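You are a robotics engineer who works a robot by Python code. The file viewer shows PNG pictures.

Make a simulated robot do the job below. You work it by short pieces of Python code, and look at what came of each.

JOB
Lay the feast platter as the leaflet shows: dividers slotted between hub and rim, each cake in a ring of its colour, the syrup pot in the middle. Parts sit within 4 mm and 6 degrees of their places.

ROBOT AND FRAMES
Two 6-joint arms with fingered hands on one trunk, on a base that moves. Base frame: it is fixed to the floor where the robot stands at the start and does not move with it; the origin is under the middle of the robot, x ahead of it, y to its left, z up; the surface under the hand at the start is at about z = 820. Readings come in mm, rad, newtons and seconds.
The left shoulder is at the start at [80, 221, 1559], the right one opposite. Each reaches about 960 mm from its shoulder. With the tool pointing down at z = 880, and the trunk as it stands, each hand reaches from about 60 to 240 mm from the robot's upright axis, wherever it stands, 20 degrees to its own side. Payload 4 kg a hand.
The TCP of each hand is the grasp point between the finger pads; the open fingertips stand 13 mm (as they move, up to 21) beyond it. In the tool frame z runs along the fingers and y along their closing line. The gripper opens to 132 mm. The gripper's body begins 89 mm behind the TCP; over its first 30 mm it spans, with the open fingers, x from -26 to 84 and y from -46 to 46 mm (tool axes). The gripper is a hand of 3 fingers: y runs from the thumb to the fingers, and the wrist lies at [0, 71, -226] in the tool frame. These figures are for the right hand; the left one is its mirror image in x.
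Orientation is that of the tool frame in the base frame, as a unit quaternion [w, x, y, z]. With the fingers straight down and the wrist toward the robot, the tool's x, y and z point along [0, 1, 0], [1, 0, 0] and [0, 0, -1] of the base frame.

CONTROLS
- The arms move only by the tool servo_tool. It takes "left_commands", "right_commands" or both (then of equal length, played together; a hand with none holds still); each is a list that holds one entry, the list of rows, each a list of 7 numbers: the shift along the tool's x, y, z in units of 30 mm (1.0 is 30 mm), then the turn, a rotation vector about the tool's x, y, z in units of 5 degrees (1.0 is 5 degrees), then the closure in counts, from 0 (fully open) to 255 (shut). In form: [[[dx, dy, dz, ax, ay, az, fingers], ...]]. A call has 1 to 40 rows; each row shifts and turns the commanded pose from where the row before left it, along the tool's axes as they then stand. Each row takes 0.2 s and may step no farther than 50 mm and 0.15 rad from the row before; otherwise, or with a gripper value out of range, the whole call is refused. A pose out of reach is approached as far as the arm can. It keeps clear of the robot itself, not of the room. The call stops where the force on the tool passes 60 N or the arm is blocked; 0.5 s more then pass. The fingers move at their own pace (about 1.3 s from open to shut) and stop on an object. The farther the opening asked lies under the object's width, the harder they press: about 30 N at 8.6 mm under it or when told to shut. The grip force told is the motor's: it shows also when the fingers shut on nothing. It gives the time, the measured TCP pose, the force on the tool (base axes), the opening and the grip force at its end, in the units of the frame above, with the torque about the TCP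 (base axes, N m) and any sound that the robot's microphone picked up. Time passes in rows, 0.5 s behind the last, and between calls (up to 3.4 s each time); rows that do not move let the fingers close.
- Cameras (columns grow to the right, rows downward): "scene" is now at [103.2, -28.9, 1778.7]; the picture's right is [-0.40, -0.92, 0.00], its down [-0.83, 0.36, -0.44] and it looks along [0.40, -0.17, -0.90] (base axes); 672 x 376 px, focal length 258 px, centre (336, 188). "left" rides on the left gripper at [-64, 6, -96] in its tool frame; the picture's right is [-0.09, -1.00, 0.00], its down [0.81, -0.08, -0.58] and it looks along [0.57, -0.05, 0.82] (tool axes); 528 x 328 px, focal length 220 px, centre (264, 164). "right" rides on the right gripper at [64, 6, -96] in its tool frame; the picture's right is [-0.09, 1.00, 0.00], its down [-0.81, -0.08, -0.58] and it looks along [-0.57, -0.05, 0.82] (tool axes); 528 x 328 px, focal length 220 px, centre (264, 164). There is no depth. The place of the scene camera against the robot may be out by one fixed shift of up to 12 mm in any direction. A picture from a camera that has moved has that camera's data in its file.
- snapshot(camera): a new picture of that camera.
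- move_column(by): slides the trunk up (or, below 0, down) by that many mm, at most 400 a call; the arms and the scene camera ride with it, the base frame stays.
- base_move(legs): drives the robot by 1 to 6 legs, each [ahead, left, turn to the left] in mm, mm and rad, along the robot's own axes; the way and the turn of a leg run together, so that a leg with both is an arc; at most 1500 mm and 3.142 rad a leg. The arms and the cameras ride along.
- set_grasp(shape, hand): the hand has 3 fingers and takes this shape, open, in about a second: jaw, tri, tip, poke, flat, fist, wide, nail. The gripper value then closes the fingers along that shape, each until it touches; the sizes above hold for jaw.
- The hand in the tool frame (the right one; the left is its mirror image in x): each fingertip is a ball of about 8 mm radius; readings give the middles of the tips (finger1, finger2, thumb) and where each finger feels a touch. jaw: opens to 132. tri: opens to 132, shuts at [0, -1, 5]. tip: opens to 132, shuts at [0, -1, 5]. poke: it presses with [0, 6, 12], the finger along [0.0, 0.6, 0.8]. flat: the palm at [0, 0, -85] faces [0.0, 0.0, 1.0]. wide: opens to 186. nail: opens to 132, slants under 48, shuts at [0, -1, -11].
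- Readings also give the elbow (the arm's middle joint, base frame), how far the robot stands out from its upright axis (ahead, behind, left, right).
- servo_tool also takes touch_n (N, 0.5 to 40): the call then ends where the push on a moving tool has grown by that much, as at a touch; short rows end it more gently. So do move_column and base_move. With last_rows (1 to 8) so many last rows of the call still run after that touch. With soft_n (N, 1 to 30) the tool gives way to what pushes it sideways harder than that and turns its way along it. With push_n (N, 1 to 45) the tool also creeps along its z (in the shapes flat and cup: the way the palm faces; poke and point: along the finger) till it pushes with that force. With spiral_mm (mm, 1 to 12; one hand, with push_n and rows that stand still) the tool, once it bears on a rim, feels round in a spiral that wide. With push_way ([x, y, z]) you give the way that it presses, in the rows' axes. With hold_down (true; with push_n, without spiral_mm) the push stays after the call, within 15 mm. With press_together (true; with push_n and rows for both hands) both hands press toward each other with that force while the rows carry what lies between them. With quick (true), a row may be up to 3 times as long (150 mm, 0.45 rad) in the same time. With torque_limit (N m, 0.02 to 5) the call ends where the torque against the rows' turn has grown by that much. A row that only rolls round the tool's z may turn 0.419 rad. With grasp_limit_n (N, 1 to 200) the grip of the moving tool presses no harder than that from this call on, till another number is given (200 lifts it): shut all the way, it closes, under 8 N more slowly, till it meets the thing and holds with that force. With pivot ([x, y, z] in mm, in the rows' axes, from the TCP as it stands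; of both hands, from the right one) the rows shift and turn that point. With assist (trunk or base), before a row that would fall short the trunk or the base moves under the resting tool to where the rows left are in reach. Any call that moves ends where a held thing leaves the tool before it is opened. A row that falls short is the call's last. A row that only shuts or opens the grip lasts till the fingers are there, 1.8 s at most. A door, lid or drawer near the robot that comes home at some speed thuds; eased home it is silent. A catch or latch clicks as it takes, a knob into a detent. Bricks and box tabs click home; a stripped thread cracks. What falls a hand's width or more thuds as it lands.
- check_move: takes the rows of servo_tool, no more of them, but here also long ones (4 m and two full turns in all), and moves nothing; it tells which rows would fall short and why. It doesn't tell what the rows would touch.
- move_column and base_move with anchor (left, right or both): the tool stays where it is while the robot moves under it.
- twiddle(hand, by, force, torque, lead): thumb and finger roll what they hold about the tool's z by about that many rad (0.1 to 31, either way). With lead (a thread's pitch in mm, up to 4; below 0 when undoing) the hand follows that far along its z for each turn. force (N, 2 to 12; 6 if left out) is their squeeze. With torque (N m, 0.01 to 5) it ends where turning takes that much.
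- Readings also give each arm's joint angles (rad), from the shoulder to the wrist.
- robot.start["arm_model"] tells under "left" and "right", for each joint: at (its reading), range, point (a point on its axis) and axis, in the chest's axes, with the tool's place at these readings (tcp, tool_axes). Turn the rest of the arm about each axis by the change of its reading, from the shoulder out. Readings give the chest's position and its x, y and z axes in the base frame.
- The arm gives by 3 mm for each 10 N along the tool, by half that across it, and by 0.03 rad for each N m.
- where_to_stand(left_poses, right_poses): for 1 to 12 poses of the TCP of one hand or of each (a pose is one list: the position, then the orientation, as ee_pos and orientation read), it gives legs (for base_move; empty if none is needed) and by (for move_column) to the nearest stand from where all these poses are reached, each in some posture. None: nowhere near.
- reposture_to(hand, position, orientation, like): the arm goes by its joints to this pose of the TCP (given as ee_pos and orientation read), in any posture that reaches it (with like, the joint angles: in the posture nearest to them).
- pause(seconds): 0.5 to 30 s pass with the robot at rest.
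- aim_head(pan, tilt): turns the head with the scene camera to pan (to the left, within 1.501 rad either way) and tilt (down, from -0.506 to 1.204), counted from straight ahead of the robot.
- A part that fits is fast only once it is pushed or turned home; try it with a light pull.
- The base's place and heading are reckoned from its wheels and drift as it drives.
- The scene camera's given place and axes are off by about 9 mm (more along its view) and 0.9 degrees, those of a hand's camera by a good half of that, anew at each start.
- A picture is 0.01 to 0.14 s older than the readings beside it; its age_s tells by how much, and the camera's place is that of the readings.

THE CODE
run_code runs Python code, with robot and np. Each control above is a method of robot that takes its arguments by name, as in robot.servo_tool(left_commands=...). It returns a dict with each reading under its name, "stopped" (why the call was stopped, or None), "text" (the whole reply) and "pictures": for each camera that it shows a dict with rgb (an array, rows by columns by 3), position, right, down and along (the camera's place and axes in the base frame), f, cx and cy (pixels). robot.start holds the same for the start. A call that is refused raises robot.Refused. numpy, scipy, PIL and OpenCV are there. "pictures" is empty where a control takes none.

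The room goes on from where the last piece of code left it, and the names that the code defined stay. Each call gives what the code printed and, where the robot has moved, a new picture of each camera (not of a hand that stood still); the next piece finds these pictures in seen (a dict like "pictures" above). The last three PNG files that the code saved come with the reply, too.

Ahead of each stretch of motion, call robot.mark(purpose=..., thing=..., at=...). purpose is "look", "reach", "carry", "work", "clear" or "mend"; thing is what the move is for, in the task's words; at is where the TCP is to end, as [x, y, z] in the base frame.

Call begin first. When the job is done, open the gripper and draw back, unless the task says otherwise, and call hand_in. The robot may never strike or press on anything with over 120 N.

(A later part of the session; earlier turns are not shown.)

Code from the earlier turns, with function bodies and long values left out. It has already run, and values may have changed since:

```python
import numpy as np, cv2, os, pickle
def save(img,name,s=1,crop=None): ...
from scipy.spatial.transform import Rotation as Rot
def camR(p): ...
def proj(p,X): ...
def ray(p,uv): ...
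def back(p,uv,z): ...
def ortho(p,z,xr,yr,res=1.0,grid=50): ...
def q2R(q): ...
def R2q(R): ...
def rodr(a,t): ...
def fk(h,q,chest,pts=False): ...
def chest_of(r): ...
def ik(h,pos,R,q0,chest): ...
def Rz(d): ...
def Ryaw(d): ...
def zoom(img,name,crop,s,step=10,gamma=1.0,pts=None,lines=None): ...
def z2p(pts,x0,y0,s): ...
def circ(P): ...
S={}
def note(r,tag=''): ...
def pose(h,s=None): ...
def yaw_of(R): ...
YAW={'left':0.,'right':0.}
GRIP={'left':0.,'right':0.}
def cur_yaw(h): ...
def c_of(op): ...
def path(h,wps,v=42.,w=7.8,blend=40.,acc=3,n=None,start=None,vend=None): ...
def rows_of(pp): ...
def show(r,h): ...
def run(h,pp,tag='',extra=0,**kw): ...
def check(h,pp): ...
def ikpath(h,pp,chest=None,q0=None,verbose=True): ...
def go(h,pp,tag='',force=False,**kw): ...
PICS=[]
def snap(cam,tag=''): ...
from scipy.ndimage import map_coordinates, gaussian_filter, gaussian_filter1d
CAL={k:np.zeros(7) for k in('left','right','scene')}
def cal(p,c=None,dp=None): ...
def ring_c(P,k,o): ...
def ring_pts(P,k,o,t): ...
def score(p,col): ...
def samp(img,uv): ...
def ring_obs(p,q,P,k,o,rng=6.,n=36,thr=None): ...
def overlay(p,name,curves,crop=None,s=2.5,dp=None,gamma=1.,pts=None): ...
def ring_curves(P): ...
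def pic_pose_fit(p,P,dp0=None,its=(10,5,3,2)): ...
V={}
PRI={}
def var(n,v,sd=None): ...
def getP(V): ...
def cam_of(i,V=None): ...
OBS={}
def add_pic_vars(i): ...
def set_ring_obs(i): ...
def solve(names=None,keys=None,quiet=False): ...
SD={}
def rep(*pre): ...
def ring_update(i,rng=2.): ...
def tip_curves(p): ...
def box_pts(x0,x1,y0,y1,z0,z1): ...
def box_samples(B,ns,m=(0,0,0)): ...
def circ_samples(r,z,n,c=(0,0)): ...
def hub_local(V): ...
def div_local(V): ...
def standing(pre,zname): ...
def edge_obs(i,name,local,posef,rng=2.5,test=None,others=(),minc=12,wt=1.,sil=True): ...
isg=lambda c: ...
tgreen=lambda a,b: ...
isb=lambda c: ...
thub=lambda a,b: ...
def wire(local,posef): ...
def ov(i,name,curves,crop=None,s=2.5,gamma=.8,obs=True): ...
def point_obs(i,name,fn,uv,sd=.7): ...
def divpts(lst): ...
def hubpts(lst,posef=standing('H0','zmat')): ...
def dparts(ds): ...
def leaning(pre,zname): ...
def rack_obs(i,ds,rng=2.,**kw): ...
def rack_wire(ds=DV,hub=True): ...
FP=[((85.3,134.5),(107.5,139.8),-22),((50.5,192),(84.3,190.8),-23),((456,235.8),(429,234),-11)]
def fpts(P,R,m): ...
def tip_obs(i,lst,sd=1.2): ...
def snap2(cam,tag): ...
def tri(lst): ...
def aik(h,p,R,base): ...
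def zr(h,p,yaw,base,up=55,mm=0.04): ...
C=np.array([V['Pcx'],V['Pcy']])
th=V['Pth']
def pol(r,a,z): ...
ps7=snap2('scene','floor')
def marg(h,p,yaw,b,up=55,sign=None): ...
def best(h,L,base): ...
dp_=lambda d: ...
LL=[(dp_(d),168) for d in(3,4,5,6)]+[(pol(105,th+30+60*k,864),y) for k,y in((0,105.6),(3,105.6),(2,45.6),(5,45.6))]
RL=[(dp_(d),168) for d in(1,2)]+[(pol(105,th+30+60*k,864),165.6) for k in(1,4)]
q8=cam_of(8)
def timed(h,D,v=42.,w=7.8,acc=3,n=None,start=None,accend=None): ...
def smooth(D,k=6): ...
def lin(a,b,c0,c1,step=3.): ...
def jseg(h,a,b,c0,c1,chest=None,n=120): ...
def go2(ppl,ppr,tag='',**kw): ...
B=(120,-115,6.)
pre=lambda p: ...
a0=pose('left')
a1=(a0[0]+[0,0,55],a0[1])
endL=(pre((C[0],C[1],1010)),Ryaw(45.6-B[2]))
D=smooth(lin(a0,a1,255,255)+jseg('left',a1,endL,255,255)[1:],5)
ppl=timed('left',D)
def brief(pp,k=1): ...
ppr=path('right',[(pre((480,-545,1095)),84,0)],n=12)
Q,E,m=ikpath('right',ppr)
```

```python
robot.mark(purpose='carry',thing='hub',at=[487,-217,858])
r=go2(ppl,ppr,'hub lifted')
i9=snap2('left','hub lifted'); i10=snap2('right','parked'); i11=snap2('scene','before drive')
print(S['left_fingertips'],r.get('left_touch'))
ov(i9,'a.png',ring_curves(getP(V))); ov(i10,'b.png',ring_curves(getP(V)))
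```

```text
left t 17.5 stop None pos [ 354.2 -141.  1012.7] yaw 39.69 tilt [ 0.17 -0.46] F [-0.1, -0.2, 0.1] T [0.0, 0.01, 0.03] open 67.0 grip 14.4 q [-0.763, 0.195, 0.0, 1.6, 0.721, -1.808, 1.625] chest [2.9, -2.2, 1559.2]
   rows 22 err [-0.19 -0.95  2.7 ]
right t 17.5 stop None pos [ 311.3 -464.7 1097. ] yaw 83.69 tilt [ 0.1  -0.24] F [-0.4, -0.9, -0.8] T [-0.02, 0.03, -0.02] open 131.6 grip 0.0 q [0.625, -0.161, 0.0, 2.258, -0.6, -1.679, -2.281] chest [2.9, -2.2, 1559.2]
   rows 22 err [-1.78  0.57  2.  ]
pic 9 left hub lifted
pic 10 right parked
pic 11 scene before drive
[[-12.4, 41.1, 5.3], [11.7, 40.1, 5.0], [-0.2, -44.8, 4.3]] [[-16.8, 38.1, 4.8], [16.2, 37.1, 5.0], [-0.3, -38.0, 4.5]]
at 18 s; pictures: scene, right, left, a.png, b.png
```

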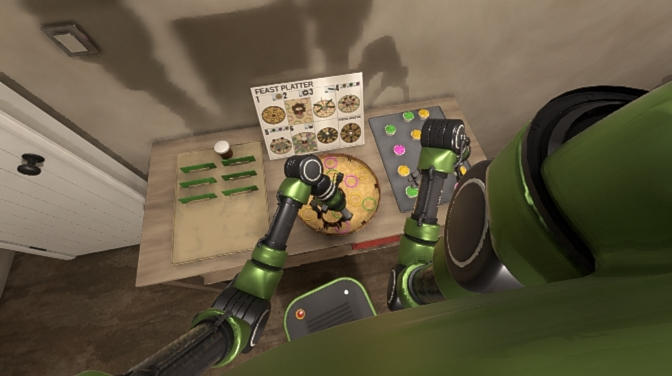

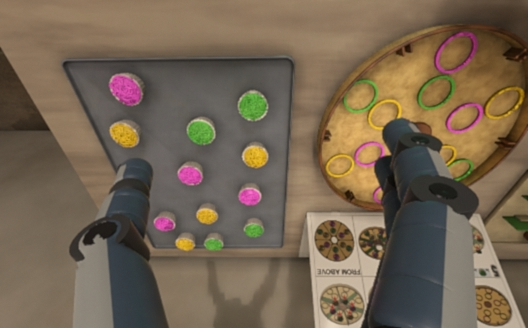

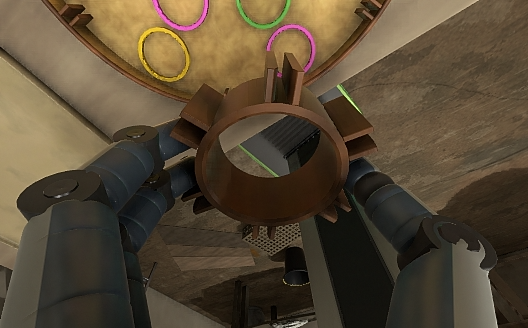

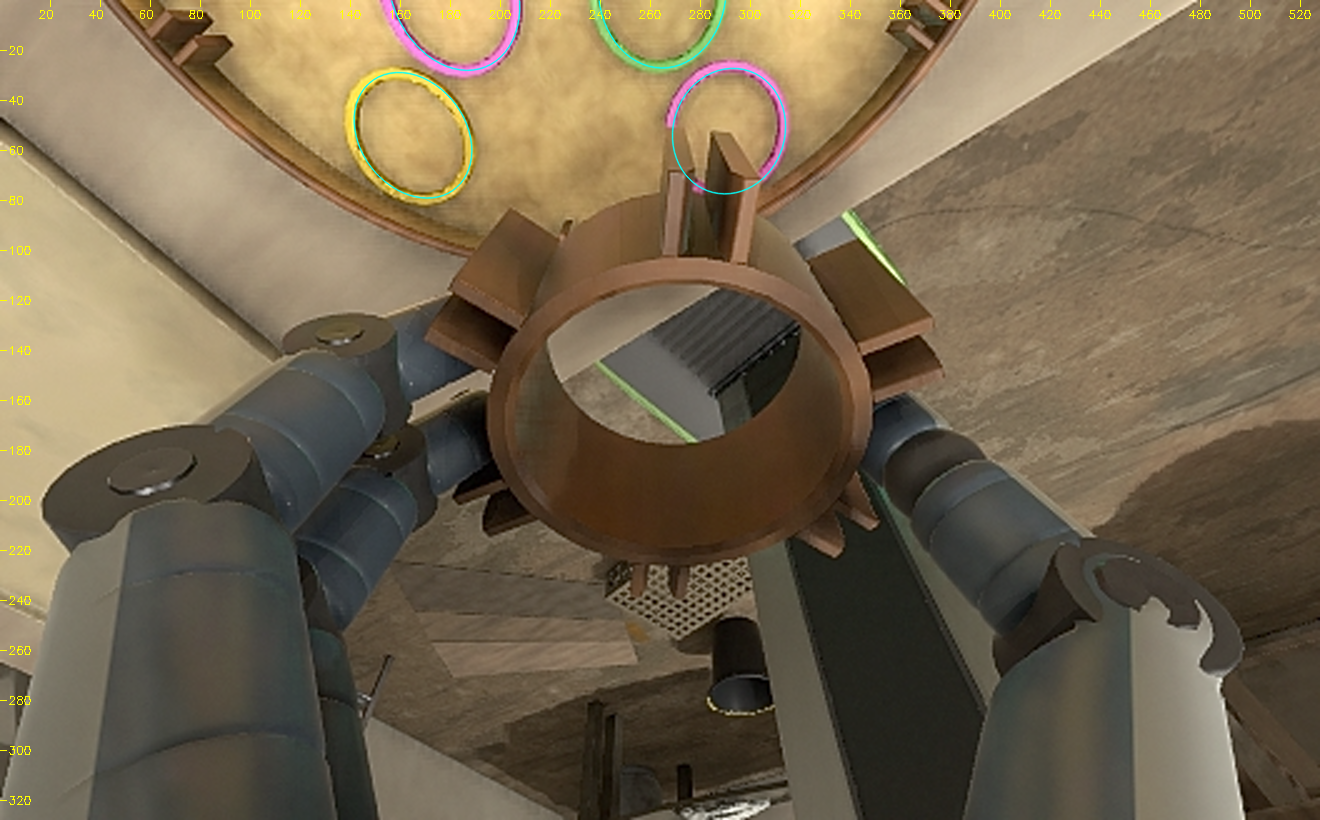

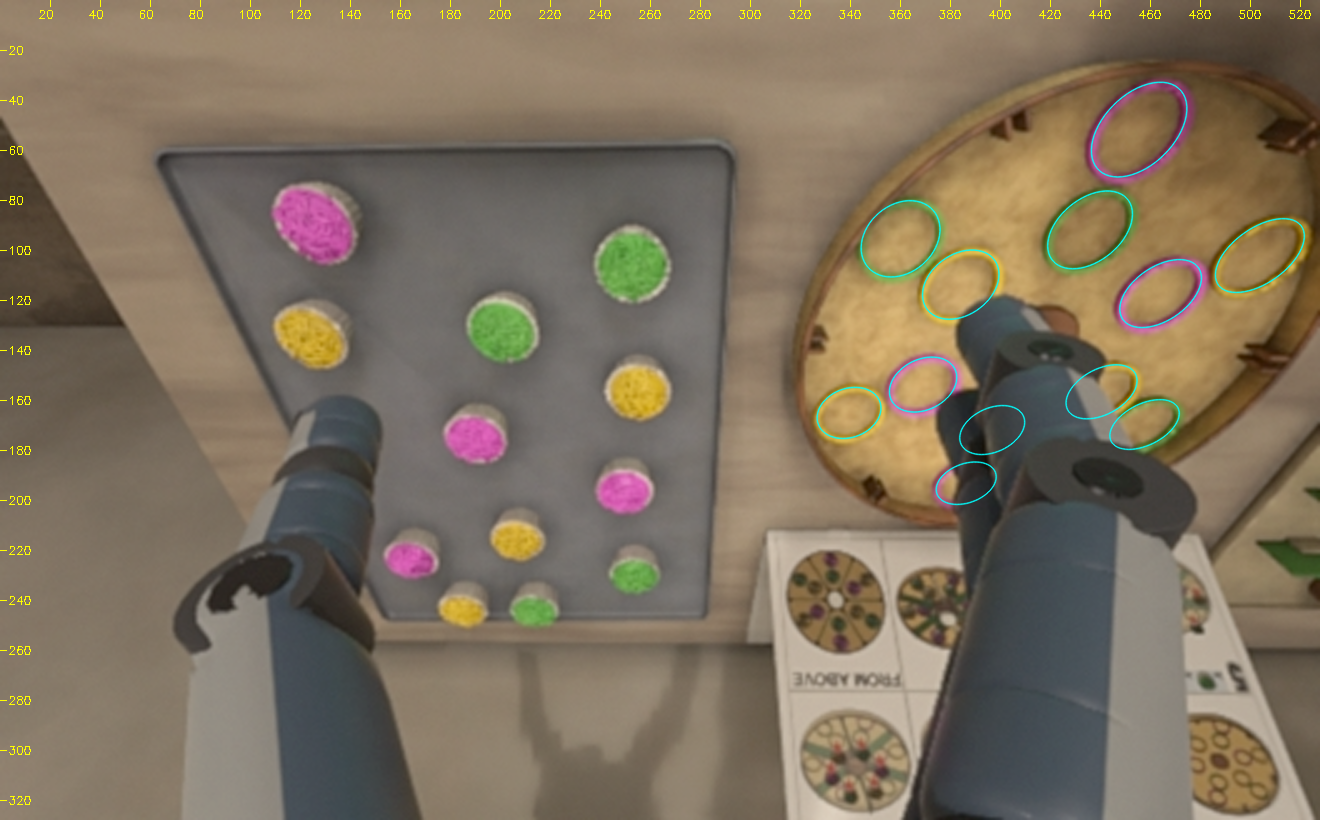

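```python
for i in(9,10,11): ring_update(i,2.5)
solve(); rep('left','right','P','zmat')
robot.mark(purpose='carry',thing='hub',at=[487,-217,1012])
r=robot.base_move(legs=[[114,-118,0.1]]); note(r,'drive'); print(r['text'])
EP=1
for k,s in enumerate((10,10,1.)): var('e0_%d'%k,0,s)
i12=snap2('left','after drive'); i13=snap2('right','after drive'); i14=snap2('scene','after drive')
ov(i12,'a.png',ring_curves(getP(V))); ov(i13,'b.png',ring_curves(getP(V)))
```

```text
0:rings n288 0.26 | 1:rings n262 0.24 | 3:rings n201 0.14 | 4:rings n210 0.24 | 2:D1 n31 0.33 | 2:D2 n19 0.16 | 2:D4 n81 0.28 | 2:D5 n25 0.13 | 2:D6 n29 0.19 | 2:hub n100 0.20 | 5:D1 n52 0.53 | 5:D2 n46 0.38 | 5:D3 n55 0.43 | 5:D4 n67 0.19 | 5:D5 n43 0.24 | 5:D6 n74 0.45 | 5:hub n152 0.16 | 3:pts n10 1.05 | 6:rings n211 0.24 | 2:fing n6 0.91 | 1:fing n6 1.14 | 2:tips n6 1.19 | 1:tips n6 1.53 | 5:tips n6 2.05 | 7:D1 n19 0.16 | 7:D4 n26 0.20 | 9:rings n91 0.16 | 10:rings n307 0.20 | 11:rings n222 0.28
left0=-1.76(0.37) left1=-2.11(0.76) left2=2.39(1.13) left3=0.18(0.07) left4=0.31(0.09) left5=0.73(0.08) left6=-0.20(0.19)
right0=0.74(0.43) right1=-4.36(0.79) right2=-6.85(1.17) right3=0.34(0.07) right4=-0.11(0.07) right5=0.16(0.07) right6=-0.04(0.19)
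Pcx=487.18(0.33) Pcy=-217.12(0.29) Pz=832.98(1.30) Pth=-14.36(0.07) PR1=82.03(0.11) PR2=141.03(0.19) Prr=25.33(0.04)
zmat=827.70(1.33)
time_s: 19.8
left_ee_pos: [484.2, -213.1, 1012.2]
left_orientation: [0.002, 0.379, 0.926, -0.003]
left_wrist_force: [0.1, -0.6, 0.1]
left_ft_torque: [0.01, 0.04, 0.0]
left_opening: 67.0
left_grasp_force: 14.8
left_shape: jaw
left_fingertips: [[-12.4, 41.1, 5.3], [11.7, 40.1, 5.0], [-0.2, -44.8, 4.3]]
left_touch: [[-15.5, 37.9, 4.6], [16.4, 37.5, 5.1], [0.4, -37.6, 4.4]]
left_joint angles: [-0.763, 0.195, 0.0, 1.6, 0.721, -1.812, 1.627]
left_elbow: [260.6, 49.6, 1200.2]
right_ee_pos: [473.6, -540.6, 1096.9]
right_orientation: [0.0, 0.004, 1.0, -0.002]
right_wrist_force: [-0.1, 0.5, 0.1]
right_ft_torque: [-0.01, -0.03, -0.01]
right_opening: 131.6
right_grasp_force: 0.0
right_shape: jaw
right_fingertips: [[11.6, 73.9, 5.1], [-12.1, 73.8, 5.4], [0.0, -75.6, 3.4]]
right_joint angles: [0.623, -0.161, 0.0, 2.26, -0.6, -1.681, -2.279]
right_elbow: [199.1, -311.1, 1179.6]
trunk travel left (down, up): [-812.0, 28.0]
robot x, y, heading: [115.6, -114.3, 0.102]
stands out: [475.0, 290.0, 321.0, 550.0]
chest position: [119.3, -111.4, 1559.6]
chest axes: [[0.9949, 0.101, -0.0008], [-0.101, 0.9949, 0.0005], [0.0008, -0.0004, 1.0]]
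head pan, tilt: [-0.408, 1.117]
pic 12 left after drive
pic 13 right after drive
pic 14 scene after drive
at 20 s; pictures: scene, right, left, a.png, b.png
```

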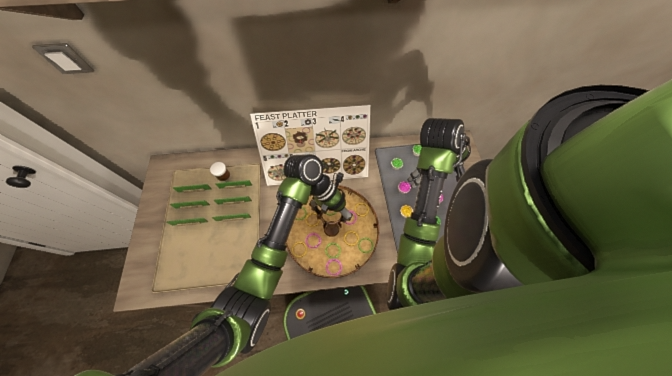

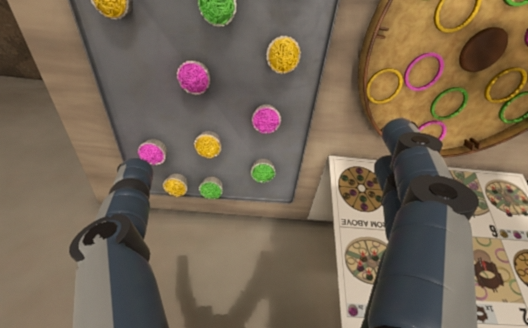

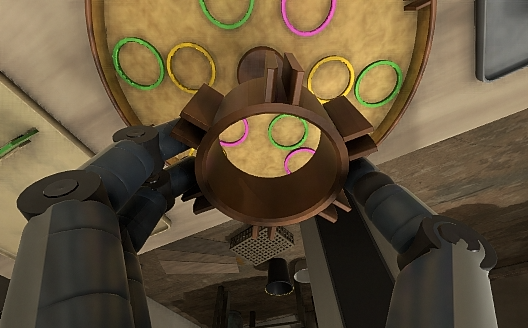

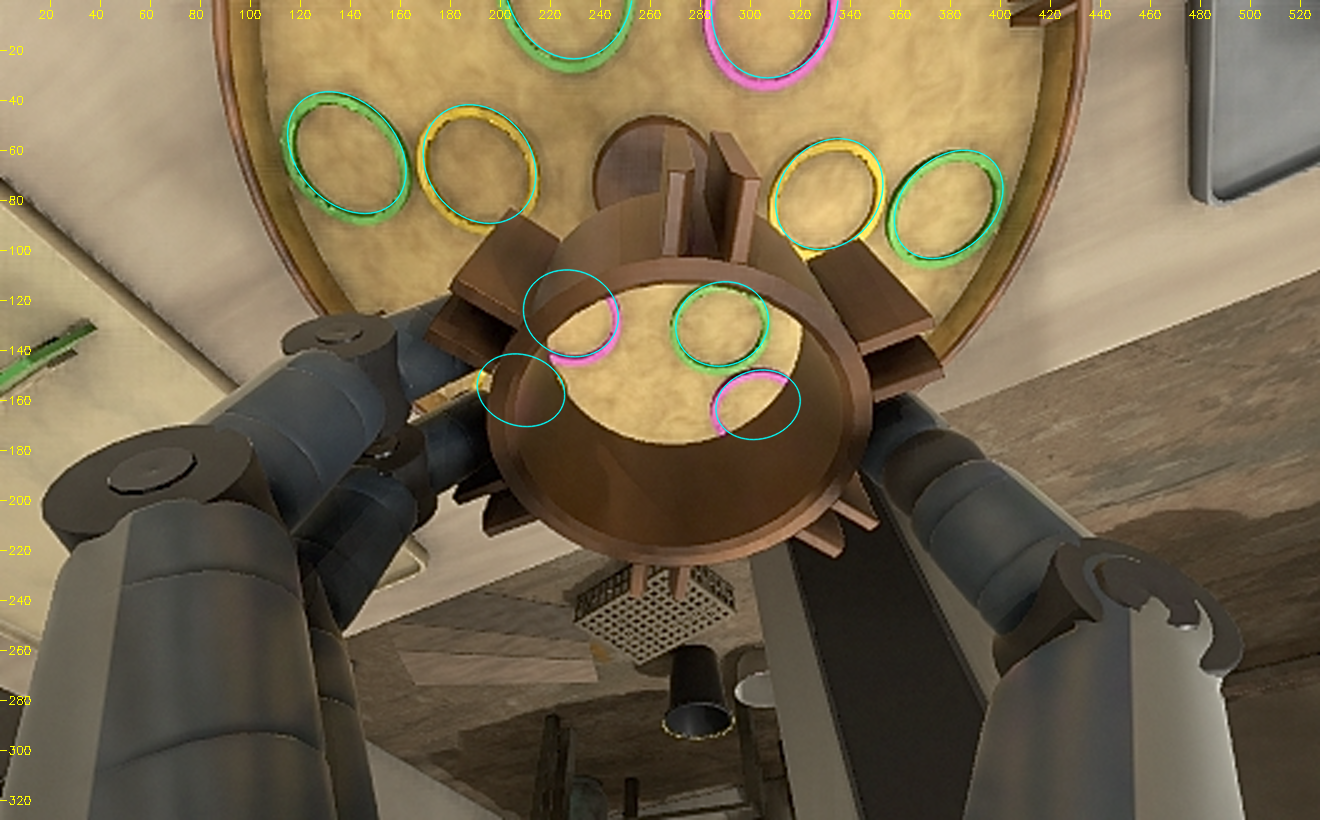

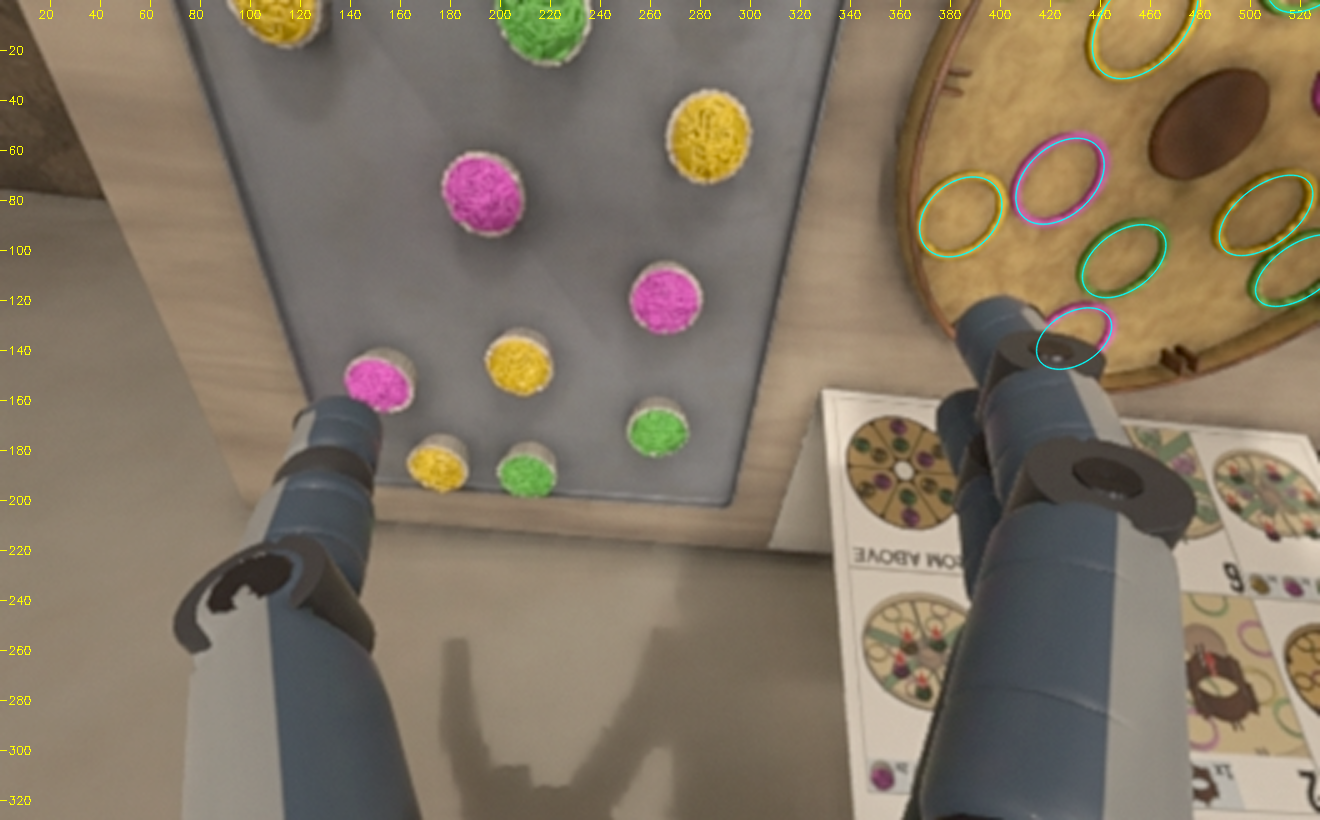

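```python
for it in range(2):
    for i in(12,13,14): ring_update(i,3.5 if it==0 else 2)
    solve(quiet=True)
rep('P','e0')
C=np.array([V['Pcx'],V['Pcy']]); th=V['Pth']
BASE=(115.6,-114.3,5.84)
for z in(1440,1460,1480):
    print(z,'L',np.array([marg('left',p,y,(*BASE,z),up=u,sign=1) for u in (55,) for p,y in LL]),'R',np.array([marg('right',p,y,(*BASE,z),sign=1) for p,y in RL]),'hub',marg('left',pol(0,0,858),45.6,(*BASE,z),up=65))
```

```text
Pcx=487.13(0.39) Pcy=-216.30(0.30) Pz=833.22(1.30) Pth=-14.48(0.06) PR1=81.87(0.10) PR2=140.82(0.18) Prr=25.29(0.04)
e0_0=-0.11(0.35) e0_1=1.09(0.31) e0_2=-0.16(0.05)
1440 L [0.11 0.5  0.46 0.44 0.61 0.18 0.07 0.27] R [0.56 0.16 0.48 0.21] hub 0.1304362623871953
1460 L [0.12 0.52 0.48 0.42 0.64 0.19 0.12 0.31] R [ 0.46 -1.01  0.53  0.26] hub 0.17214193792591614
1480 L [0.13 0.55 0.5  0.26 0.67 0.2  0.16 0.36] R [ 0.31 -1.02  0.58  0.31] hub 0.2147080370096217
at 20 s; pictures: none, as the robot has not moved
```

```python
robot.mark(purpose='carry',thing='hub',at=[484,-213,894])
r=robot.move_column(by=-118); note(r,'column'); show(r,'left'); show(r,'right'); print(S['robot x, y, heading'])
i15=snap2('left','hub hover'); i16=snap2('right','lowered'); i17=snap2('scene','lowered')
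def held(pre,i):
    P,R=pose(PICS[i]['cam'],PICS[i]['S']); Fl=np.diag([1.,-1,-1])
    def f(V):
        Rl=Rot.from_euler('xyz',[V[pre+'rx'],V[pre+'ry'],0],degrees=True).as_matrix()@Fl@Rz(V[pre+'a'])
        o=P+R@[V[pre+'x'],V[pre+'y'],V[pre+'z']]; Rw=R@Rl
        dp=np.array([V.get('p%d_%d'%(i,k),0.) for k in range(6)]); Rd=Rot.from_rotvec(np.radians(dp[3:])).as_matrix(); c=cam_of_nodp(i,V)
        return Rd@(o-c)+c+dp[:3],Rd@Rw
    return f
def cam_of_nodp(i,V):
    p=PICS[i]; return p['position']+camR(p)@[V['%s%d'%(p['cam'],k)] for k in range(3)]
for k,v,s in(('x',0,5),('y',-2.2,5),('z',29,5),('a',0,5),('rx',0,3),('ry',0,3)): var('HH'+k,v,s)
ov(i15,'a.png',ring_curves(getP(V))+wire(hub_local,held('HH',i15)))
```

```text
left t 21.8 stop None pos [ 485.  -212.4  895.2] yaw 45.48 tilt [ 0.02 -0.26] F [-0.6, 0.4, -1.4] T [-0.03, 0.04, -0.01] open 67.0 grip 15.0 q [-0.763, 0.195, 0.0, 1.6, 0.721, -1.812, 1.628] chest [120.6, -112.4, 1440.9]
right t 21.8 stop None pos [ 474.4 -541.2  978.9] yaw 89.54 tilt [-0.   -0.23] F [-0.2, 0.9, 0.7] T [0.0, -0.01, 0.02] open 131.6 grip 0.1 q [0.621, -0.159, 0.0, 2.26, -0.6, -1.682, -2.281] chest [120.6, -112.4, 1440.9]
[115.5, -114.2, 0.102]
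pic 15 left hub hover
pic 16 right lowered
pic 17 scene lowered
at 22 s; pictures: scene, right, left, a.png
```

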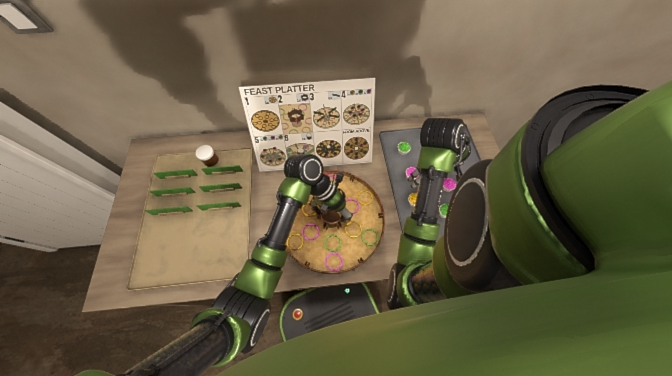

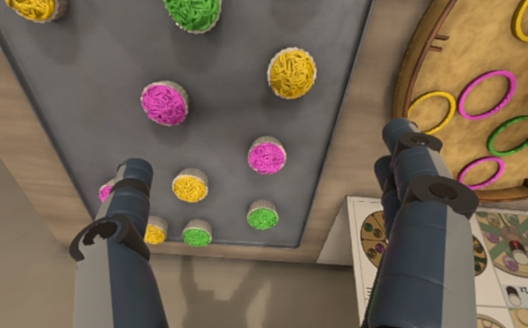

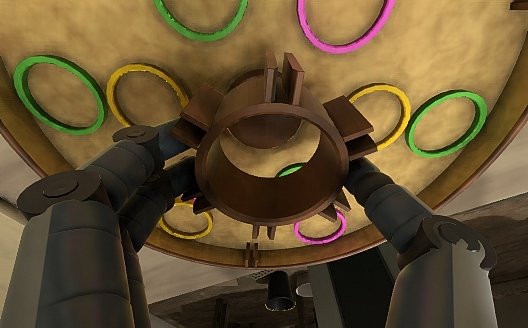

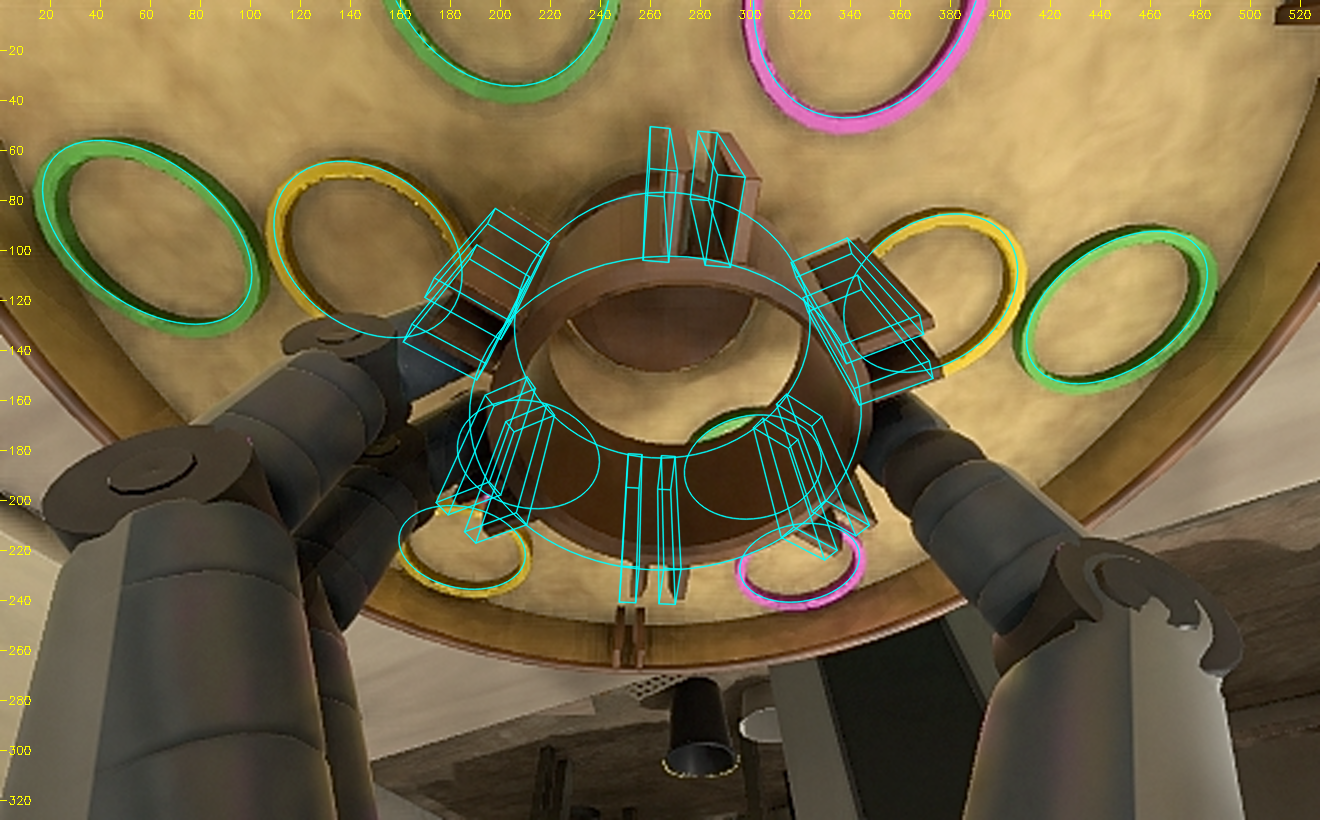

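```python
V['HHy']=-5.0; V['HHx']=-.3
thub2=lambda a,b: (a[0]-a[1])/(a.sum()+20)>.06 and (b[0]-b[1])/(b.sum()+20)<(a[0]-a[1])/(a.sum()+20)-.015
for it in range(3):
    for i in(15,16,17): ring_update(i,3.5 if it==0 else 2)
    print([edge_obs(i,'hub',hub_local,held('HH',i),(3.5,2,1.5)[it],thub2,minc=8) for i in(9,12,15)])
    solve(quiet=it<2)
rep('left','right','P','e0','HH','hub_','p9_','p12_','p13_','p15_','p16_','p5_','p7_')
ov(i15,'a.png',ring_curves(getP(V))+wire(hub_local,held('HH',i15)))
ov(i12,'b.png',wire(hub_local,held('HH',i12)),(160,40,390,250),5)
```

```text
[55, 91, 133]
[45, 60, 122]
[45, 44, 123]
0:rings n288 0.27 | 1:rings n262 0.26 | 3:rings n201 0.15 | 4:rings n210 0.28 | 2:D1 n31 0.31 | 2:D2 n19 0.19 | 2:D4 n81 0.28 | 2:D5 n25 0.15 | 2:D6 n29 0.17 | 2:hub n100 0.19 | 5:D1 n52 0.53 | 5:D2 n46 0.34 | 5:D3 n55 0.47 | 5:D4 n67 0.18 | 5:D5 n43 0.24 | 5:D6 n74 0.44 | 5:hub n152 0.19 | 3:pts n10 1.19 | 6:rings n211 0.27 | 2:fing n6 1.01 | 1:fing n6 3.66 | 2:tips n6 1.29 | 1:tips n6 0.74 | 5:tips n6 2.13 | 7:D1 n19 0.16 | 7:D4 n26 0.19 | 9:rings n91 0.31 | 10:rings n307 0.20 | 11:rings n222 0.25 | 12:rings n232 0.15 | 13:rings n193 0.20 | 14:rings n306 0.27 | 15:rings n135 0.20 | 16:rings n118 0.29 | 17:rings n280 0.20 | 9:hub n45 0.41 | 12:hub n44 1.08 | 15:hub n123 0.21
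left0=-1.38(0.29) left1=-2.38(0.76) left2=0.68(1.09) left3=0.17(0.05) left4=0.22(0.06) left5=0.83(0.05) left6=0.20(0.14)
right0=0.20(0.37) right1=-4.78(0.79) right2=-7.60(1.15) right3=0.33(0.06) right4=-0.00(0.06) right5=0.22(0.06) right6=0.10(0.17)
Pcx=486.44(0.31) Pcy=-215.76(0.26) Pz=832.70(1.28) Pth=-14.38(0.05) PR1=82.06(0.08) PR2=141.20(0.14) Prr=25.36(0.03)
e0_0=-0.43(0.13) e0_1=1.01(0.14) e0_2=-0.06(0.04)
HHx=-0.23(0.28) HHy=-4.75(0.25) HHz=29.35(0.38) HHa=-0.24(0.11) HHrx=0.22(0.13) HHry=-0.45(0.14)
hub_ro=36.04(0.11) hub_h=39.71(0.21) hub_rf=48.08(0.11) hub_g=2.79(0.05) hub_t=3.84(0.06) hub_hf=39.67(0.19)
p9_0=-0.14(0.23) p9_1=0.36(0.23) p9_2=0.28(0.20) p9_3=0.08(0.06) p9_4=0.18(0.06) p9_5=-0.02(0.06)
p12_0=-0.14(0.19) p12_1=-0.26(0.20) p12_2=0.16(0.19) p12_3=-0.06(0.05) p12_4=-0.13(0.05) p12_5=0.03(0.05)
p13_0=0.07(0.27) p13_1=0.01(0.27) p13_2=0.21(0.29) p13_3=0.12(0.05) p13_4=-0.05(0.05) p13_5=-0.03(0.05)
p15_0=0.33(0.18) p15_1=-0.47(0.19) p15_2=-0.33(0.18) p15_3=-0.02(0.05) p15_4=-0.10(0.05) p15_5=-0.00(0.05)
p16_0=-0.30(0.27) p16_1=-0.17(0.27) p16_2=0.12(0.28) p16_3=0.02(0.06) p16_4=0.04(0.06) p16_5=-0.02(0.06)
p5_0=0.33(0.26) p5_1=0.02(0.24) p5_2=0.11(0.23) p5_3=-0.04(0.05) p5_4=-0.11(0.05) p5_5=-0.06(0.05)
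p7_0=0.11(0.28) p7_1=0.11(0.26) p7_2=0.05(0.26) p7_3=-0.01(0.07) p7_4=-0.02(0.06) p7_5=-0.01(0.06)
at 22 s; pictures: a.png, b.png
```

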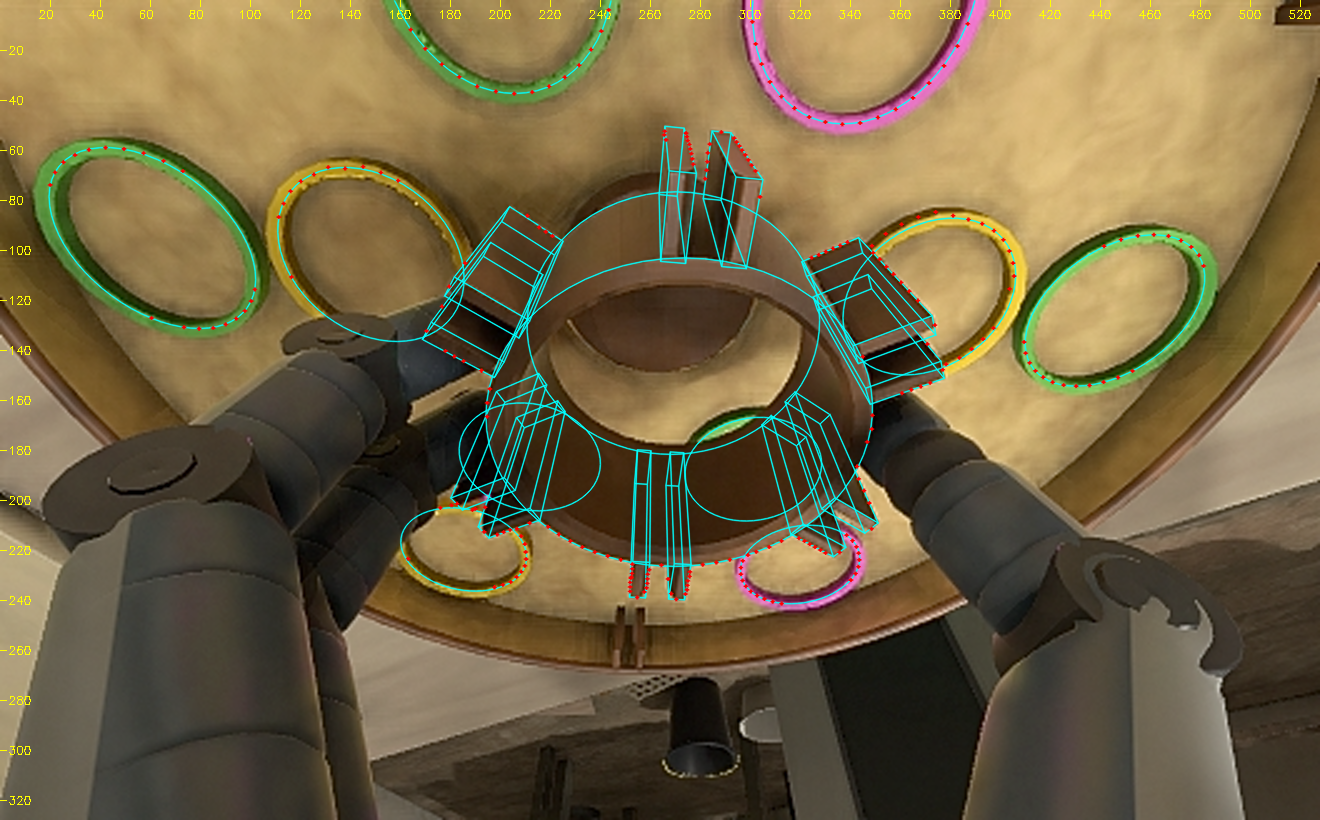

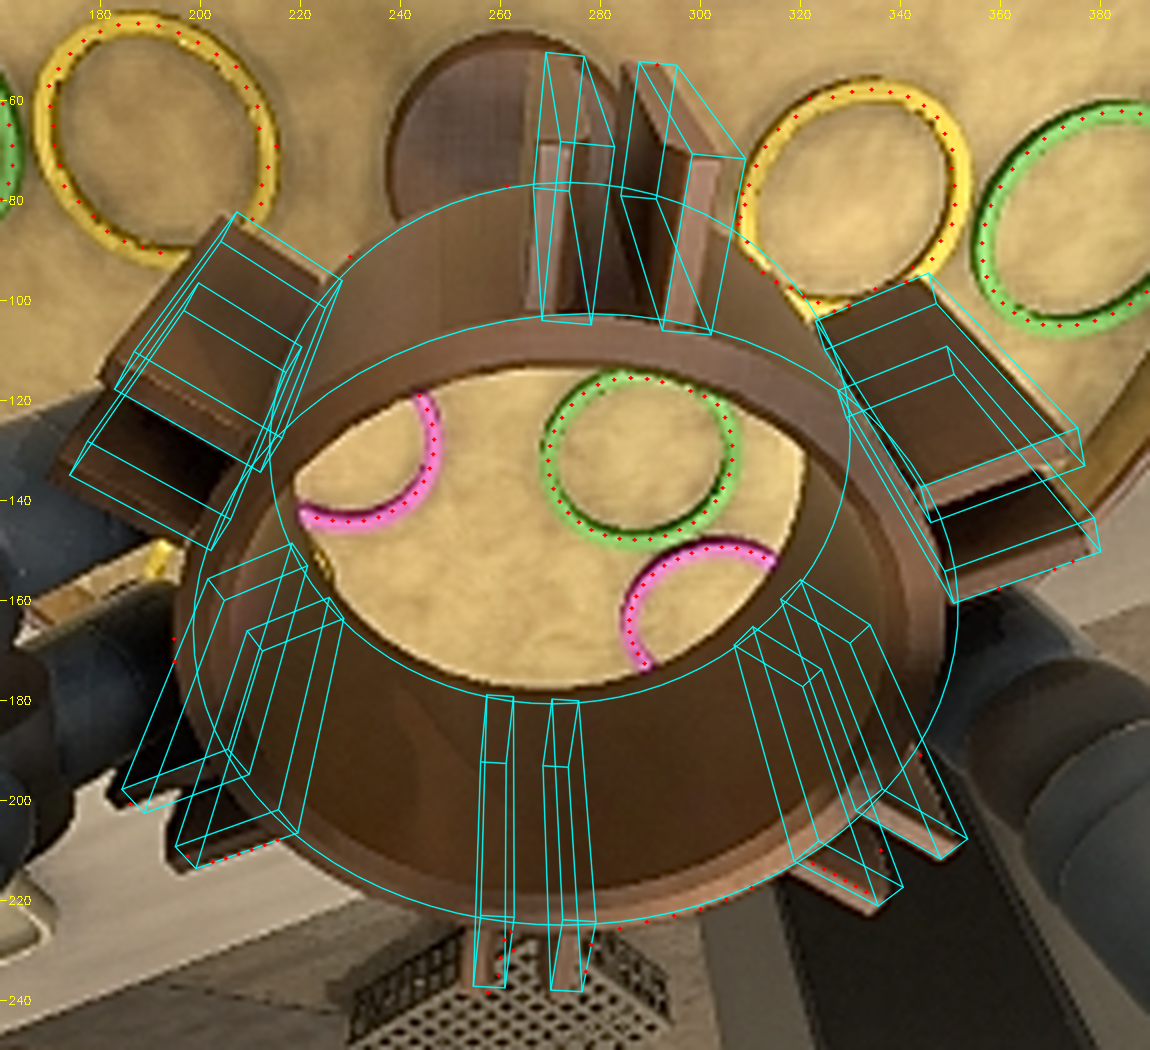

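```python
for i,p in enumerate(PICS):
    if p['cam']=='scene': continue
    P,R=pose(p['cam'],p['S']); print(i,p['cam'],p['tag'],R.T@(p['position']-P),np.degrees(Rot.from_matrix(R.T@camR(p)).as_rotvec()),p['age_s'])
r=robot.snapshot(camera='left'); print({k:v for k,v in r.items() if k!='pictures'}); p=r['pictures']['left']; print(p['position'],PICS[i15]['position'],np.abs(p['rgb'].astype(float)-PICS[i15]['rgb']).mean())
print(seen['left']['position'])
```

```text
1 right start [ 62.76   6.36 -96.6 ] [-26.56 -29.04  92.04] 0.04
2 left start [-62.39   4.02 -96.41] [-26.65  29.   -92.08] 0.035
3 right leaflet [ 62.74   5.53 -97.12] [-26.5  -28.99  92.11] 0.03
5 left over hub [-64.32   4.99 -96.45] [-26.63  29.01 -91.97] 0.039
7 left hub gripped [-63.99   6.25 -96.35] [-26.58  29.1  -91.97] 0.02
9 left hub lifted [-63.08   6.23 -95.42] [-26.44  29.07 -92.1 ] 0.033
10 right parked [ 62.82   5.53 -96.76] [-26.49 -29.02  91.99] 0.038
12 left after drive [-63.06   5.52 -95.55] [-26.55  29.15 -92.08] 0.038
13 right after drive [ 62.44   4.82 -96.12] [-26.53 -29.32  92.03] 0.043
15 left hub hover [-62.79   3.93 -94.5 ] [-26.43  29.09 -92.14] 0.05
16 right lowered [ 61.35   6.23 -96.03] [-26.63 -29.18  92.03] 0.022
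{'stopped': None, 'text': 'taken', 'taken': ''}
[ 532.5 -253.2  989.9] [ 532.5 -253.2  989.9] 3.5735114098300076
[ 532.5 -253.2  989.9]
at 22 s; pictures: none, as the robot has not moved
```

```python
MOUNT={'left':(np.array([-63.5,5.6,-96.]),Rot.from_rotvec(np.radians([-26.54,29.08,-92.05])).as_matrix()),
       'right':(np.array([63.5,5.6,-96.]),Rot.from_rotvec(np.radians([-26.54,-29.08,92.05])).as_matrix())}
def tcp_of(i,V=None):
    V=V or globals()['V']; p=PICS[i]; q=cam_of(i,V); c=np.array([V['%s%d'%(p['cam'],k)] for k in range(6)])
    R0=camR(q)@Rot.from_rotvec(np.radians(c[3:])).as_matrix().T; pos=q['position']-R0@c[:3]
    t,Rm=MOUNT[p['cam']]; R=R0@Rm.T; return pos-R@t,R
Fl=np.diag([1.,-1,-1])
def inhand(pre,V): return np.array([V[pre+'x'],V[pre+'y'],V[pre+'z']]),Rot.from_euler('xyz',[V[pre+'rx'],V[pre+'ry'],0],degrees=True).as_matrix()@Fl@Rz(V[pre+'a'])
def held(pre,i):
    def f(V):
        P,R=tcp_of(i,V); o,Rl=inhand(pre,V); return P+R@o,R@Rl
    return f
_solve_src=None
def solve(names=None,keys=None,quiet=False):
    keys=list(keys or OBS)
    if names is None:
        ks={k[0] for k in keys}
        names=[n for n in V if not(n[0]=='p' and n[1].isdigit()) or int(n[1:].split('_')[0]) in ks]
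    def res_one(W,k):
        fn,A,w=OBS[k]; return ((proj(cam_of(k[0],W),fn(W))-A[:,:2])*A[:,2:4]).sum(1)*w
    pn=[n for n in names if n in PRI]; ix={n:j for j,n in enumerate(names)}
    class T(dict):
        def __getitem__(s,n): s.u.add(n); return dict.__getitem__(s,n)
        def get(s,n,d=None): s.u.add(n); return dict.get(s,n,d)
    used={}
    for k in keys:
        t=T(V); t.u=set(); res_one(t,k); used[k]=[n for n in t.u if n in ix]
    JJ={}
    for it in range(10):
        H=np.zeros((len(names),)*2); g=np.zeros(len(names)); W=dict(V)
        for k in keys:
            if not used[k]: continue
            r0=res_one(W,k)
            if it in(0,2):
                J=[]
                for n in used[k]:
                    W[n]+=1e-3; J.append((res_one(W,k)-r0)/1e-3); W[n]=V[n]
                JJ[k]=np.array(J).T
            J=JJ[k]; w=1/(1+(r0/1.5)**2); jj=[ix[n] for n in used[k]]
            H[np.ix_(jj,jj)]+=J.T@(J*w[:,None]); g[jj]+=J.T@(w*r0)
        for n in pn:
            m,s=PRI[n]; H[ix[n],ix[n]]+=1/s**2; g[ix[n]]+=(V[n]-m)/s**2
        H+=1e-6*np.eye(len(names)); d=-np.linalg.solve(H,g)
        for n,x in zip(names,d): V[n]+=x
        if np.abs(d).max()<.01: break
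    SD.update(zip(names,np.sqrt(np.diag(np.linalg.inv(H)))))
    for c in CAL: CAL[c]=np.array([V['%s%d'%(c,k)] for k in range(7)])
    if not quiet: print(' | '.join('%s:%s n%d %.2f'%(k[0],k[1],len(OBS[k][1]),1.48*np.median(np.abs(res_one(V,k)/OBS[k][2]))) for k in keys))
def add_pic_vars(i):
    for k in range(6):
        if 'p%d_%d'%(i,k) not in V: var('p%d_%d'%(i,k),0,.5 if k<3 else .1)
for n in PRI:
    if n[0]=='p' and n[1].isdigit(): PRI[n]=(0,.5 if int(n[-1])<3 else .1)
def fpts(i,m):
    def fn(V):
        P,R=tcp_of(i,V); return np.array([P+R@[m*V['F%dx'%j],V['F%dy'%j],V['F%dz'%j]] for j in range(len(FP))])
    return fn
point_obs(2,'fing',fpts(2,1),[f[0] for f in FP],sd=1.5)
point_obs(1,'fing',fpts(1,-1),[(528-f[1][0],f[1][1]) for f in FP],sd=1.5)
def tip_obs(i,lst,sd=1.2):
    p=PICS[i]; h=p['cam']; P,R=tcp_of(i); T=np.array(p['S'][h+'_fingertips']); q=cam_of(i); add_pic_vars(i)
    A=[];D=[]
    for k,uv in lst:
        c=P+R@T[k]; u=proj(q,c); n=np.array(uv[2:4],float); n/=np.linalg.norm(n)
        d=ray(q,np.array(uv[:2],float)); tg=ray(q,np.array(uv[:2])+[-n[1],n[0]])-d
        m=np.cross(d,tg); m/=np.linalg.norm(m)
        if (proj(q,c+m)-u)@n<0: m=-m
        A.append((*uv[:2],*n)); D.append((k,m))
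    def fn(V):
        P,R=tcp_of(i,V); return np.array([P+R@(T[k]+[0,0,V['tip_z']])+m*V['tip_rt' if k==2 else 'tip_r'] for k,m in D])
    OBS[(i,'tips')]=(fn,np.array(A),np.full(len(A),1/sd))
tip_obs(2,[(0,(132.2,127.5,1,0)),(0,(110,110.2,0,-1)),(1,(143,166,1,0)),(1,(127,152,0,-1)),(2,(384,167,-1,0)),(2,(405,152,0,-1))])
tip_obs(1,[(0,(528-145.6,133.5,-1,0)),(0,(528-126,118,0,-1)),(1,(528-153.5,169,-1,0)),(1,(528-141,156,0,-1)),(2,(528-375.4,172,1,0)),(2,(528-394,158.8,0,-1))])
tip_obs(5,[(0,(157,127,1,0)),(0,(138,112.5,0,-1)),(1,(165,167,1,0)),(1,(148,153,0,-1)),(2,(363.3,165,-1,0)),(2,(383,150,0,-1))])
for i in(9,12,15): OBS.pop((i,'hub'),None)
V['HHx']+=-.7; V['HHy']+=1.7; V['HHz']-=1.5
for it in range(3):
    print([edge_obs(i,'hub',hub_local,held('HH',i),(2.5,2,1.5)[it],thub2,minc=8) for i in(9,12,15)])
    solve(quiet=it<2)
rep('left','right','P','e0','HH','hub_','tip','zmat','div_','p9_','p12_','p13_','p15_','p16_','p5_','p7_')
zoom(PICS[9]['rgb'],'a.png',(45,0,115,50),14,gamma=.7); zoom(PICS[15]['rgb'],'b.png',(225,228,280,275),16,gamma=.7)
zoom(PICS[1]['rgb'],'c.png',(290,10,345,60),16,gamma=.6)
```

```text
[147, 113, 130]
[142, 108, 125]
[142, 108, 125]
0:rings n288 0.26 | 1:rings n262 0.25 | 3:rings n201 0.15 | 4:rings n210 0.25 | 2:D1 n31 0.31 | 2:D2 n19 0.18 | 2:D4 n81 0.28 | 2:D5 n25 0.14 | 2:D6 n29 0.21 | 2:hub n100 0.16 | 5:D1 n52 0.53 | 5:D2 n46 0.38 | 5:D3 n55 0.46 | 5:D4 n67 0.20 | 5:D5 n43 0.21 | 5:D6 n74 0.46 | 5:hub n152 0.18 | 3:pts n10 1.01 | 6:rings n211 0.25 | 2:fing n6 1.18 | 1:fing n6 1.43 | 2:tips n6 1.03 | 1:tips n6 0.72 | 5:tips n6 1.49 | 7:D1 n19 0.18 | 7:D4 n26 0.14 | 9:rings n91 0.18 | 10:rings n307 0.21 | 11:rings n222 0.26 | 12:rings n232 0.13 | 13:rings n193 0.20 | 14:rings n306 0.26 | 15:rings n135 0.22 | 16:rings n118 0.25 | 17:rings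 n280 0.19 | 9:hub n142 0.17 | 12:hub n108 0.18 | 15:hub n125 0.15
left0=-1.28(0.32) left1=-1.67(0.71) left2=2.11(1.07) left3=0.23(0.06) left4=0.32(0.07) left5=0.61(0.07) left6=-0.24(0.16)
right0=0.52(0.38) right1=-3.84(0.73) right2=-8.18(1.11) right3=0.32(0.07) right4=0.03(0.07) right5=0.10(0.07) right6=0.06(0.18)
Pcx=485.73(0.40) Pcy=-214.93(0.45) Pz=833.29(1.29) Pth=-14.14(0.08) PR1=82.04(0.12) PR2=141.19(0.20) Prr=25.36(0.04)
e0_0=-1.51(0.48) e0_1=2.13(0.48) e0_2=0.11(0.07)
HHx=0.14(0.27) HHy=-3.44(0.28) HHz=28.17(1.26) HHa=0.11(0.09) HHrx=0.49(0.10) HHry=-0.35(0.11)
hub_ro=35.95(0.11) hub_h=39.70(0.18) hub_rf=47.97(0.13) hub_g=2.67(0.04) hub_t=3.93(0.05) hub_hf=39.71(0.17)
tip_r=7.56(0.37) tip_z=0.13(0.94) tip_rt=8.23(0.46)
zmat=828.47(1.32)
div_L=134.35(0.38) div_t=3.24(0.20) div_h=41.80(0.19)
p9_0=-0.24(0.41) p9_1=-0.10(0.41) p9_2=-0.08(0.35) p9_3=0.02(0.08) p9_4=0.03(0.08) p9_5=-0.04(0.08)
p12_0=-0.10(0.37) p12_1=0.01(0.38) p12_2=0.39(0.31) p12_3=0.02(0.07) p12_4=-0.06(0.07) p12_5=0.03(0.07)
p13_0=0.11(0.43) p13_1=0.14(0.41) p13_2=0.32(0.45) p13_3=0.13(0.07) p13_4=-0.02(0.07) p13_5=0.06(0.07)
p15_0=0.54(0.36) p15_1=-0.07(0.36) p15_2=0.56(0.30) p15_3=0.01(0.07) p15_4=-0.06(0.06) p15_5=-0.01(0.06)
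p16_0=-0.55(0.41) p16_1=-0.13(0.41) p16_2=0.17(0.43) p16_3=0.04(0.07) p16_4=0.05(0.07) p16_5=0.05(0.07)
p5_0=-0.22(0.40) p5_1=-0.09(0.38) p5_2=0.16(0.36) p5_3=-0.01(0.06) p5_4=-0.11(0.07) p5_5=-0.05(0.06)
p7_0=0.02(0.44) p7_1=0.16(0.39) p7_2=0.15(0.40) p7_3=-0.01(0.08) p7_4=-0.01(0.08) p7_5=0.01(0.08)
at 22 s; pictures: a.png, b.png, c.png
```

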